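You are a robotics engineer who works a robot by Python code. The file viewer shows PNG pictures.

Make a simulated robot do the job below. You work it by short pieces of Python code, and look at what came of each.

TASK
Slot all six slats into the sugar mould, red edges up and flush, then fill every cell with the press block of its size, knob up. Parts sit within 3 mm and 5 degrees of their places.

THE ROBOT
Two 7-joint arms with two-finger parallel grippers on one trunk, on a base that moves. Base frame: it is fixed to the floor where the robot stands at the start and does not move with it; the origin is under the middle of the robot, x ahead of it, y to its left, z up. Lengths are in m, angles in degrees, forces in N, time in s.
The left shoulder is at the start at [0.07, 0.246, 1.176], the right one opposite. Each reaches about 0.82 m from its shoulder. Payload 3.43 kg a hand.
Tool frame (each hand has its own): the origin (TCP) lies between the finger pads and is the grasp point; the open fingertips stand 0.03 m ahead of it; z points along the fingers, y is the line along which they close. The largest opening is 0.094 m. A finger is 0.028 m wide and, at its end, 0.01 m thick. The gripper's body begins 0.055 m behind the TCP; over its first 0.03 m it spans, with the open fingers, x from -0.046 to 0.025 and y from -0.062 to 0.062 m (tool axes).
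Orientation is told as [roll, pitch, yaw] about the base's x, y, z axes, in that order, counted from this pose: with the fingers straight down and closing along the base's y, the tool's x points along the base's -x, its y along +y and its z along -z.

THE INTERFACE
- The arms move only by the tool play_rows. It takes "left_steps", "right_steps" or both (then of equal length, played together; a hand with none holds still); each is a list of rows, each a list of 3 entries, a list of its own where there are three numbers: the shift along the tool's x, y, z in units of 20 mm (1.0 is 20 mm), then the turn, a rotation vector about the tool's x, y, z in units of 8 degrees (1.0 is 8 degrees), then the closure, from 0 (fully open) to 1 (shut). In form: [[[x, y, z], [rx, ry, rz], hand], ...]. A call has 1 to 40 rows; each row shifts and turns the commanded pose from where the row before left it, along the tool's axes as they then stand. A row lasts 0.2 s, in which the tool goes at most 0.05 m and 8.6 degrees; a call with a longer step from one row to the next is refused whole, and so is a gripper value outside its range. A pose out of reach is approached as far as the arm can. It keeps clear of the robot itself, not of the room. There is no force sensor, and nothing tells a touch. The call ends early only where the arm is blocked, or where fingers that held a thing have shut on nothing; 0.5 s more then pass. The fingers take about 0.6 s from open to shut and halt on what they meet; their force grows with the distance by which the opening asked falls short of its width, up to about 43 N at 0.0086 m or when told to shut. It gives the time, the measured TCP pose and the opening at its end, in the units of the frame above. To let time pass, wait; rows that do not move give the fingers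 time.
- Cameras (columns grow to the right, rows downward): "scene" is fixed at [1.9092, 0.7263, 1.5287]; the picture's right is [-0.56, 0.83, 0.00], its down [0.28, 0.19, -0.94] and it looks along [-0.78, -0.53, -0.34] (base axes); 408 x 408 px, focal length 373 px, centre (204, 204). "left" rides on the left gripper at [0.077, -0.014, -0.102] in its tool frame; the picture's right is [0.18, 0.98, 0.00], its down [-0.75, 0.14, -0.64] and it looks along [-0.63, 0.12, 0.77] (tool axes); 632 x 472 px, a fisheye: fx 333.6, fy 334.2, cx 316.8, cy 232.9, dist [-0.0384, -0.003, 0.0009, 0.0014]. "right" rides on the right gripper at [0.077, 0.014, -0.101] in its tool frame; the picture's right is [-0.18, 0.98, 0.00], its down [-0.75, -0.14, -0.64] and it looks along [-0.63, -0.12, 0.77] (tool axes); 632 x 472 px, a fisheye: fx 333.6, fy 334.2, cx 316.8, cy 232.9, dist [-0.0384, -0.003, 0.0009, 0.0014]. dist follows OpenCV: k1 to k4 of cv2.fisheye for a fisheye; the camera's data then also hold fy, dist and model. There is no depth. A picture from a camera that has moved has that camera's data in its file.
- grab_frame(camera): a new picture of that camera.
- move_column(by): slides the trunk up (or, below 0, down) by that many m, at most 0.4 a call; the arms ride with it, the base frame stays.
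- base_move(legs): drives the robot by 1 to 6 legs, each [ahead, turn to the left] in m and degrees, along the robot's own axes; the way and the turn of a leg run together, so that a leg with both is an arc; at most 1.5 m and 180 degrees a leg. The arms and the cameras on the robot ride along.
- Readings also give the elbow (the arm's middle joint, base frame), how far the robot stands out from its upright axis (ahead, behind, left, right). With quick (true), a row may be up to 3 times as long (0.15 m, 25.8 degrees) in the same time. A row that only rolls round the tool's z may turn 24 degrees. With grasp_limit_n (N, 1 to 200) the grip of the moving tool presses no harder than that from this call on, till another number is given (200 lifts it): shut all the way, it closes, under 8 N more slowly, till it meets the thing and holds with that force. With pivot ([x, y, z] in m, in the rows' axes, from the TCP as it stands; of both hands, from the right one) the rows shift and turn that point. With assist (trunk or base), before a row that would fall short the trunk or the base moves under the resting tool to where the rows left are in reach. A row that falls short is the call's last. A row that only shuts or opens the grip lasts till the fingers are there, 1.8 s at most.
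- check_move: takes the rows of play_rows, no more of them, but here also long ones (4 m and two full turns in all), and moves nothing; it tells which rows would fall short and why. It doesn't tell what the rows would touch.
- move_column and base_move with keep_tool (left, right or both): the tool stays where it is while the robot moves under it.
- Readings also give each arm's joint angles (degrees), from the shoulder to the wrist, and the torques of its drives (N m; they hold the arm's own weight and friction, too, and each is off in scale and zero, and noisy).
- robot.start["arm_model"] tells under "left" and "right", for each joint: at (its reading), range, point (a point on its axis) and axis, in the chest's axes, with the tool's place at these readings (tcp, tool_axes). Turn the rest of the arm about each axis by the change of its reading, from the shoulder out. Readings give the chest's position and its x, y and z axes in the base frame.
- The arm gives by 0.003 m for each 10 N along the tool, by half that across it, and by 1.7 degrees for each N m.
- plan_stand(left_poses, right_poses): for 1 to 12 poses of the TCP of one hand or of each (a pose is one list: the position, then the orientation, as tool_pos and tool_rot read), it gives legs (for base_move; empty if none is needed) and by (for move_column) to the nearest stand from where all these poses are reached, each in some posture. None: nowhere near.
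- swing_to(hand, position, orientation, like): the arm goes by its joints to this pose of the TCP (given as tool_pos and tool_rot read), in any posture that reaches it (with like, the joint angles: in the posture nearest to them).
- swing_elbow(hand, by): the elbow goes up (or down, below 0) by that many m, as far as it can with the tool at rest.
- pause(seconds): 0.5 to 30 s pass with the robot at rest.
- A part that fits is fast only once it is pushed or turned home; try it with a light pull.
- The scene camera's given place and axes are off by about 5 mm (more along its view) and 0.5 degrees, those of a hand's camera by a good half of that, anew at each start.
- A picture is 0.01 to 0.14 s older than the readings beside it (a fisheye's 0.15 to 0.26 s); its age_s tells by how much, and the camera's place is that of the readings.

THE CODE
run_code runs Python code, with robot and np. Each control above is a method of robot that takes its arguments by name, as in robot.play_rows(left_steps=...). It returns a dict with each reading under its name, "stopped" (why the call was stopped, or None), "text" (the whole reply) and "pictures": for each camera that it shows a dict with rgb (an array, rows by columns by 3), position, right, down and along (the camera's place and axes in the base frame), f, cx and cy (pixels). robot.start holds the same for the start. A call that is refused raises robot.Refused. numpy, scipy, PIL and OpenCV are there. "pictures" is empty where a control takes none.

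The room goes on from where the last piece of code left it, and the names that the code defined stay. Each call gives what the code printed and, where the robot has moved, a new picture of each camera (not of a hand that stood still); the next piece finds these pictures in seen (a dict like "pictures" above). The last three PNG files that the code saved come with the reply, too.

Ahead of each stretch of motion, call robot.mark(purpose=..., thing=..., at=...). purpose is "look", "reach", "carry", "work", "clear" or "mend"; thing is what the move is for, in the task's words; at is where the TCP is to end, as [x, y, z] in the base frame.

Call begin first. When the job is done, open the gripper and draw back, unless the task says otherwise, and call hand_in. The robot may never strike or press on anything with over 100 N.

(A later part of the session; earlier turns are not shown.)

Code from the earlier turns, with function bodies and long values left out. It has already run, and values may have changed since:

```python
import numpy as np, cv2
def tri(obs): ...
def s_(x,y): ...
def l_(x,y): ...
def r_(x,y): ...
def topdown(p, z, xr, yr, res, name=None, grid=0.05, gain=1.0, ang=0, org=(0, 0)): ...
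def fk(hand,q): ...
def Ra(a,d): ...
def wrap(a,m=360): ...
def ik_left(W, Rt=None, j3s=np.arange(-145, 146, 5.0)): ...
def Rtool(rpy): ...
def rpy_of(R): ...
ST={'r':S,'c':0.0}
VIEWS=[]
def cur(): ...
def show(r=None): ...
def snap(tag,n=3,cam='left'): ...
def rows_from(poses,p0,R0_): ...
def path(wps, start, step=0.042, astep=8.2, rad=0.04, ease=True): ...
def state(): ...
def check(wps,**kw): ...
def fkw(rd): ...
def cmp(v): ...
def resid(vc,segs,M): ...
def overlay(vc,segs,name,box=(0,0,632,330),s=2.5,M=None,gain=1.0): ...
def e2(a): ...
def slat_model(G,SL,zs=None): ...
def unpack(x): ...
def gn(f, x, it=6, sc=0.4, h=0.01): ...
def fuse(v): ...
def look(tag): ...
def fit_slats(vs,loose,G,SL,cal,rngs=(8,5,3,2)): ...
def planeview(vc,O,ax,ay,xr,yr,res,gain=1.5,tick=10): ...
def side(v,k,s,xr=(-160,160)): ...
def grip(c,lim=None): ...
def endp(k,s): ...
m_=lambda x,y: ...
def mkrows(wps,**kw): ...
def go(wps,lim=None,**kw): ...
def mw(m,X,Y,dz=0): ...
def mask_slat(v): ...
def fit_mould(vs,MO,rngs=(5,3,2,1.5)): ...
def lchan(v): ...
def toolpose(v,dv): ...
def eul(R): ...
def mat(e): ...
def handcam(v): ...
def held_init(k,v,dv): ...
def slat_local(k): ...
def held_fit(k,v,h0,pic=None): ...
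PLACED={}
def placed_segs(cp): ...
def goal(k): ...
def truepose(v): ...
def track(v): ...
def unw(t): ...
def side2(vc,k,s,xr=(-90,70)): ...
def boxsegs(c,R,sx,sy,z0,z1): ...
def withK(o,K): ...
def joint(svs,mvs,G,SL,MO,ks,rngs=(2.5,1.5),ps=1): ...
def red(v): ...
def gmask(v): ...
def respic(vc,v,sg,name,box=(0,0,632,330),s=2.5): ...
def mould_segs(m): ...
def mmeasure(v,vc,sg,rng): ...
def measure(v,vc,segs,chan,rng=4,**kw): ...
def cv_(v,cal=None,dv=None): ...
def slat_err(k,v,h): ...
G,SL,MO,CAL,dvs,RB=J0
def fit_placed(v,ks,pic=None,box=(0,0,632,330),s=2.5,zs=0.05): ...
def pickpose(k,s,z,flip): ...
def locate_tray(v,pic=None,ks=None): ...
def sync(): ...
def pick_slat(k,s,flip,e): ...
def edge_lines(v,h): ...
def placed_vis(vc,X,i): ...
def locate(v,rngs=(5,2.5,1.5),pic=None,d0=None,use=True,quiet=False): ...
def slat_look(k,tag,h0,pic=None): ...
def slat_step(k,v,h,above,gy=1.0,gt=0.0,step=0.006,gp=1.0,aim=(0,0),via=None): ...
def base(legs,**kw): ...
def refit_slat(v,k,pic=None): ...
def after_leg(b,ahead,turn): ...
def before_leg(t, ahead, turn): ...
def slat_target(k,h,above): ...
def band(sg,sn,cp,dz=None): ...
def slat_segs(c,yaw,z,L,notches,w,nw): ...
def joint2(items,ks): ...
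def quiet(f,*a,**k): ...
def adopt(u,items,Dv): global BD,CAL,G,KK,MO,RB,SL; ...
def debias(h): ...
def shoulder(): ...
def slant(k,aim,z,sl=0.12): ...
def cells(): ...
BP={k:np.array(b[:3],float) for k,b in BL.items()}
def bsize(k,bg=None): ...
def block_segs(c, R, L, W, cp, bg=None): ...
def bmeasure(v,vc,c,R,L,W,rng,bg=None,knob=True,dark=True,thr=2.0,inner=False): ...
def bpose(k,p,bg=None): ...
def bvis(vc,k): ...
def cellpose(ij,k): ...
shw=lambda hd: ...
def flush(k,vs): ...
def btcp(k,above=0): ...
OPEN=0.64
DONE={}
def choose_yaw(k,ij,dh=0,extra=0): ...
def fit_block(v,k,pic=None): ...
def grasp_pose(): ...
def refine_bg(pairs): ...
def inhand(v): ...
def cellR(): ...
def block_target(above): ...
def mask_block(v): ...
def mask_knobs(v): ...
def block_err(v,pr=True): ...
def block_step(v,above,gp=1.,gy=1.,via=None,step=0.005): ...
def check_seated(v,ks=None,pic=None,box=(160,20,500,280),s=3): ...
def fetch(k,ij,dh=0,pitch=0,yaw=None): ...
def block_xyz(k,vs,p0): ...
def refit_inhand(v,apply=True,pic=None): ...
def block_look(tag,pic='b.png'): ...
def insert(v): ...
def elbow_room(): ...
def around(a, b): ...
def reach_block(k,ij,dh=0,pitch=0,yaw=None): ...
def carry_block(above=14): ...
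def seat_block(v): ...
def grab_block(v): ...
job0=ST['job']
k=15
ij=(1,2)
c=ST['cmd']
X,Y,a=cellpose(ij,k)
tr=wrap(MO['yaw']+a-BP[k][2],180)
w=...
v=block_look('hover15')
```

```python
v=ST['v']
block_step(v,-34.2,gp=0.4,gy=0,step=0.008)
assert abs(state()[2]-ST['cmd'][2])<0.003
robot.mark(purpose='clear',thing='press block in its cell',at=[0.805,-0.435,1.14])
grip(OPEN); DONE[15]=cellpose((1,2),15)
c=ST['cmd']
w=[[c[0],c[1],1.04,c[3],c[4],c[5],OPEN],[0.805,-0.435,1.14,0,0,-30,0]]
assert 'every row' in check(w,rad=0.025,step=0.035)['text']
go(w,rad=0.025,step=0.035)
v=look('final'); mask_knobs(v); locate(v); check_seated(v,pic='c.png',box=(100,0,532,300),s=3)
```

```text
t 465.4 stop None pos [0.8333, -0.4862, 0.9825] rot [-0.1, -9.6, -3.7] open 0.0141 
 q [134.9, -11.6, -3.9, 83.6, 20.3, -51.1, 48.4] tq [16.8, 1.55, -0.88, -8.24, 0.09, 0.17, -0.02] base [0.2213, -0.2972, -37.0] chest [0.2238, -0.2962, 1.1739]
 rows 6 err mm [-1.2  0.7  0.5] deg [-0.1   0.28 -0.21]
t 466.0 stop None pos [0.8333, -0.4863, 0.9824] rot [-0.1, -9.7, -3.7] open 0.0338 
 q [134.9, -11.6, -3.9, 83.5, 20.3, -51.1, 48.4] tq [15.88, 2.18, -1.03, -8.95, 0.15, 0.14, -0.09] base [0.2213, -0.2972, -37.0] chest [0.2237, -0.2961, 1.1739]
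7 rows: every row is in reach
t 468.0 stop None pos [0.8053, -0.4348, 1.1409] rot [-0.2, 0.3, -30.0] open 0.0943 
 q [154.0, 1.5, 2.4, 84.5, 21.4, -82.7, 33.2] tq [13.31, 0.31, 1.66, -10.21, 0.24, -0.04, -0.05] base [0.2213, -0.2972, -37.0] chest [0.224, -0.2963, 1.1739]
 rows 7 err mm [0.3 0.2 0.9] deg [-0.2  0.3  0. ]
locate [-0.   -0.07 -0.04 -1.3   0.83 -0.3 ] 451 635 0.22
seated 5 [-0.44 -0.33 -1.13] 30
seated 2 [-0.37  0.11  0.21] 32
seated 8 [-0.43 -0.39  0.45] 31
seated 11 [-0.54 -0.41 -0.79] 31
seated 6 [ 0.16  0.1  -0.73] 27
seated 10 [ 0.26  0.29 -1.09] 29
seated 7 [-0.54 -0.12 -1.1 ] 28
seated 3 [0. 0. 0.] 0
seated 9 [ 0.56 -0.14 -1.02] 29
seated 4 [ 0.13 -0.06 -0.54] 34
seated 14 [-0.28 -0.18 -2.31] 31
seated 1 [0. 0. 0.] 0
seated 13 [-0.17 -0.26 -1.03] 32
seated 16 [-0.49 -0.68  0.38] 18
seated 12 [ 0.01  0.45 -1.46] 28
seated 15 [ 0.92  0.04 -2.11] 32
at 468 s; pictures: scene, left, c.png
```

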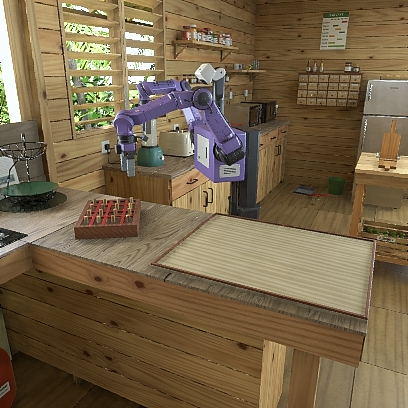

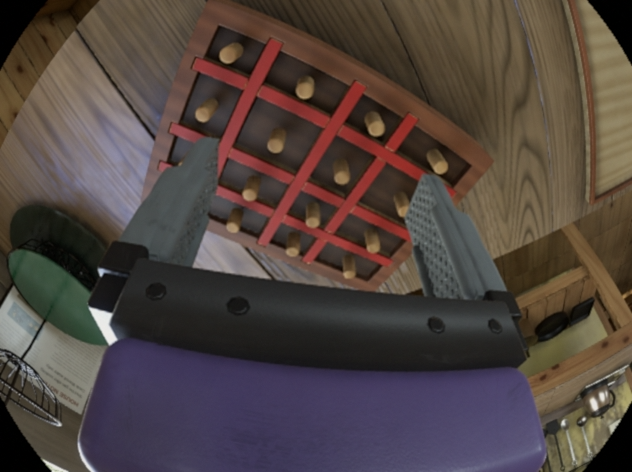

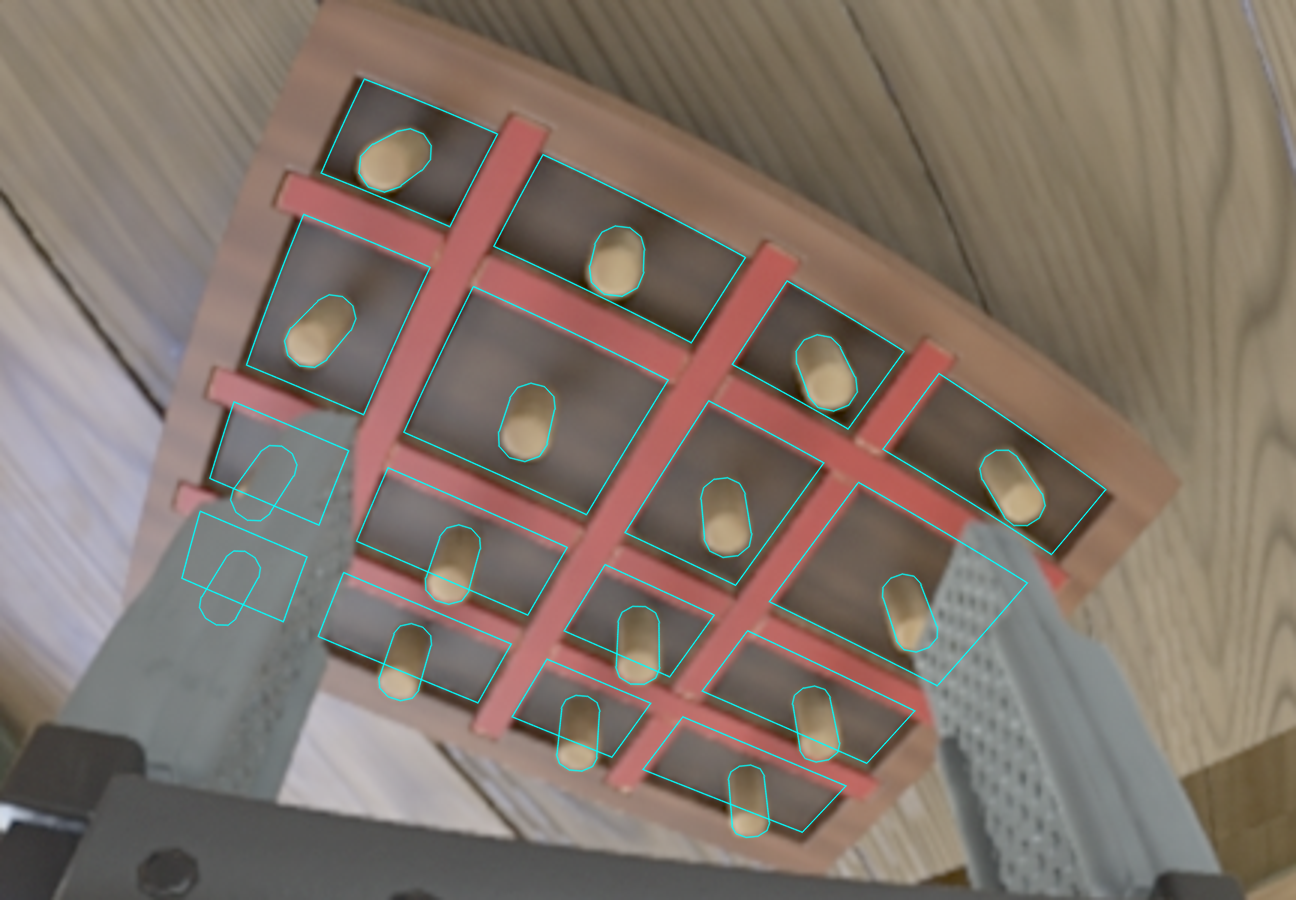

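```python
print(list(VIEWS)[-26:] if isinstance(VIEWS,dict) else [x.get('tag') for x in VIEWS[-26:]])
V=VIEWS if isinstance(VIEWS,dict) else {x['tag']:x for x in VIEWS}
check_seated(V['hover1616'],pic='c.png',box=(0,0,460,300),s=2.5)
p=robot.grab_frame(camera='right')['pictures']['right']
from PIL import Image
Image.fromarray(np.clip(p['rgb'][90:270,460:632]*1.5,0,255).astype(np.uint8)).resize((860,900),Image.LANCZOS).save('a.png')
p=robot.grab_frame(camera='scene')['pictures']['scene']
Image.fromarray(p['rgb'][170:260,55:165]).resize((990,810),Image.LANCZOS).save('b.png')
```

```text
['aboveK14', 'gripK14', 'hover1414', 'inK14', 'aboveK1', 'gripK1', 'hover11', 'hoverK1', 'inK1', 'aboveK13', 'gripK13', 'hover1313', 'inK13', 'aboveK16', 'gripK16', 'hover1616', 'inK16', 'aboveK12', 'gripK12', 'hover1212', 'inK12', 'aboveK15', 'gripK15', 'hover1515', 'inK15', 'final']
seated 5 [ 0.02 -0.41 -1.18] 53
seated 2 [ 0.08 -0.45  0.16] 15
seated 8 [ 0.11 -0.8  -1.2 ] 53
seated 11 [0. 0. 0.] 0
seated 6 [ 0.52 -0.21  1.5 ] 22
seated 10 [0. 0. 0.] 0
seated 7 [-0.16  0.01 -0.72] 30
seated 3 [ 0.59 -0.64 -1.09] 35
seated 9 [ 0.68 -0.38 -1.03] 36
seated 4 [ 0.85 -0.42 -1.14] 47
seated 14 [-0.67  0.1  -1.71] 56
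seated 1 [ 0.7  -0.99 -0.67] 41
seated 13 [ 0.07 -0.13 -0.74] 48
seated 16 [0. 0. 0.] 2
seated 12 [0. 0. 0.] 0
seated 15 [0. 0. 0.] 0
at 468 s; pictures: c.png, a.png, b.png
```

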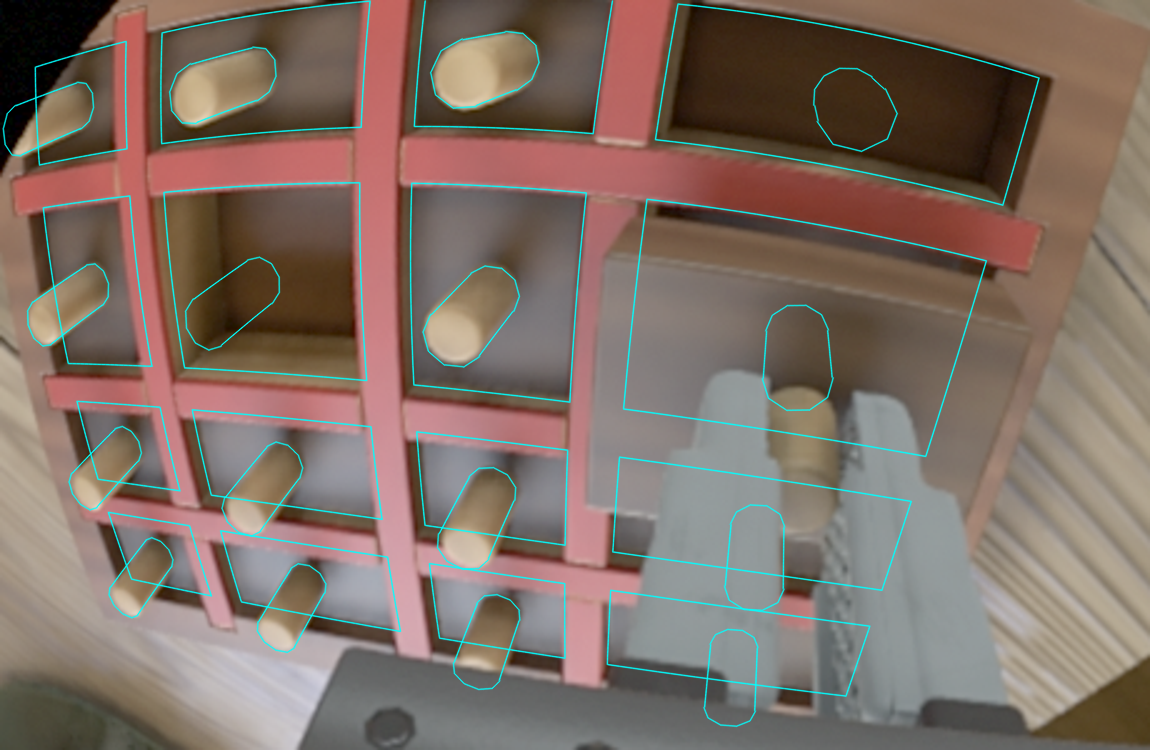

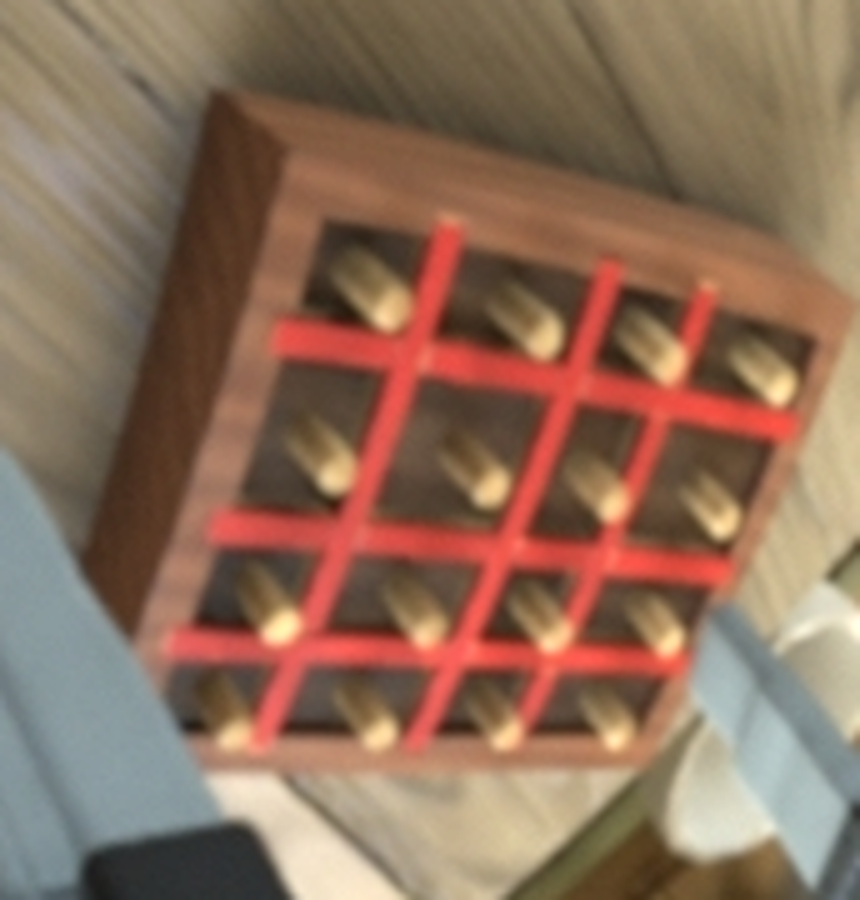

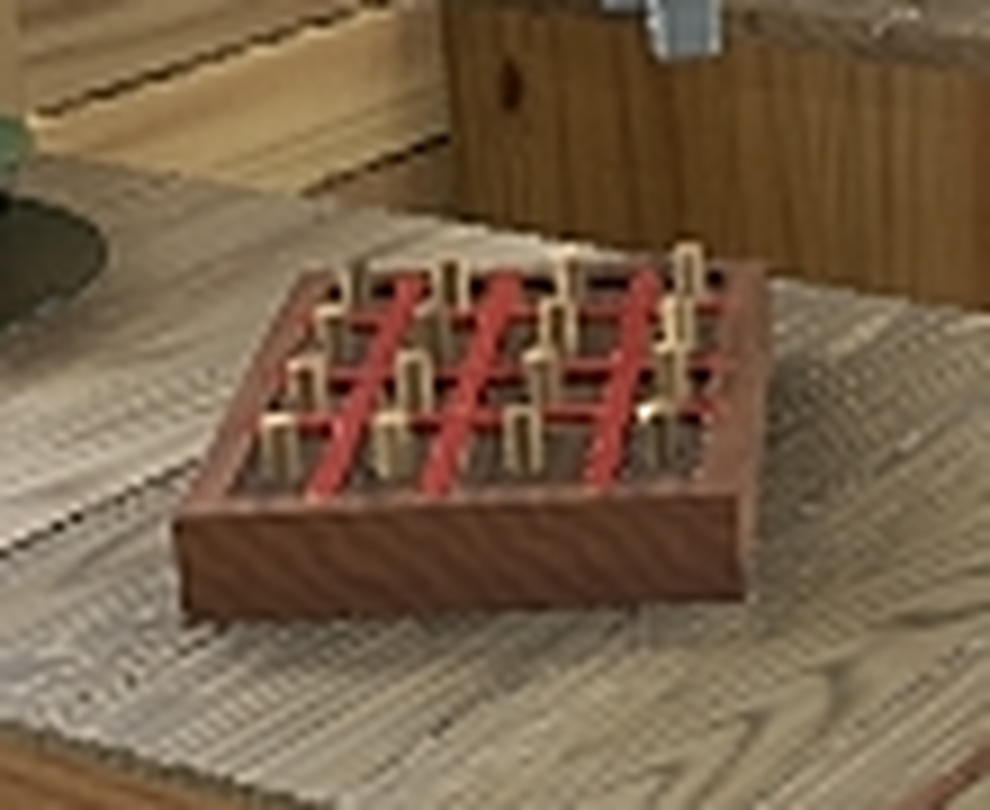

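```python
vs=[V[t] for t in ('hover99','hover44','hover1414','hover11','hover1313','hover1616','hover1212','hover1515','final')]
for k in PLACED: flush(k,vs)
print(MO)
```

```text
D X,Y,yaw,z,pitch [ 0.11  0.24  0.1   0.33 -0.15] sd z 0.06
B X,Y,yaw,z,pitch [ 0.63  0.5  -0.12  0.43  0.11] sd z 0.04
F X,Y,yaw,z,pitch [0.61 0.02 0.09 0.25 0.  ] sd z 0.04
C X,Y,yaw,z,pitch [0.37 0.37 0.06 0.38 0.07] sd z 0.04
E X,Y,yaw,z,pitch [-0.14 -0.22 -0.28  0.33  0.28] sd z 0.07
A X,Y,yaw,z,pitch [ 0.52  0.49 -0.05  0.25  0.12] sd z 0.04
{'x': np.float64(886.7400934625948), 'y': np.float64(-473.55877787411146), 'yaw': np.float64(41.737676672292466), 'z': np.float64(948.365524522569), 'OX': np.float64(163.73021624114983), 'OY': np.float64(121.70375560165391), 'IX': np.float64(143.8648537677513), 'IY': np.float64(102.09007343491511), 'gd': np.float64(8.010660610016863), 'gw': np.float64(13.372018770777307), 'XB': np.float64(54.01515699990923), 'XA': np.float64(-5.912533123511687), 'XC': np.float64(-89.87958542080416), 'YF': np.float64(60.14724301813277), 'YD': np.float64(-11.741508671575986), 'YE': np.float64(-59.86466969667712), 'dep': 32}
at 468 s; pictures: none, as the robot has not moved
```

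Request:
hand_in()

```text
Handed in.
```

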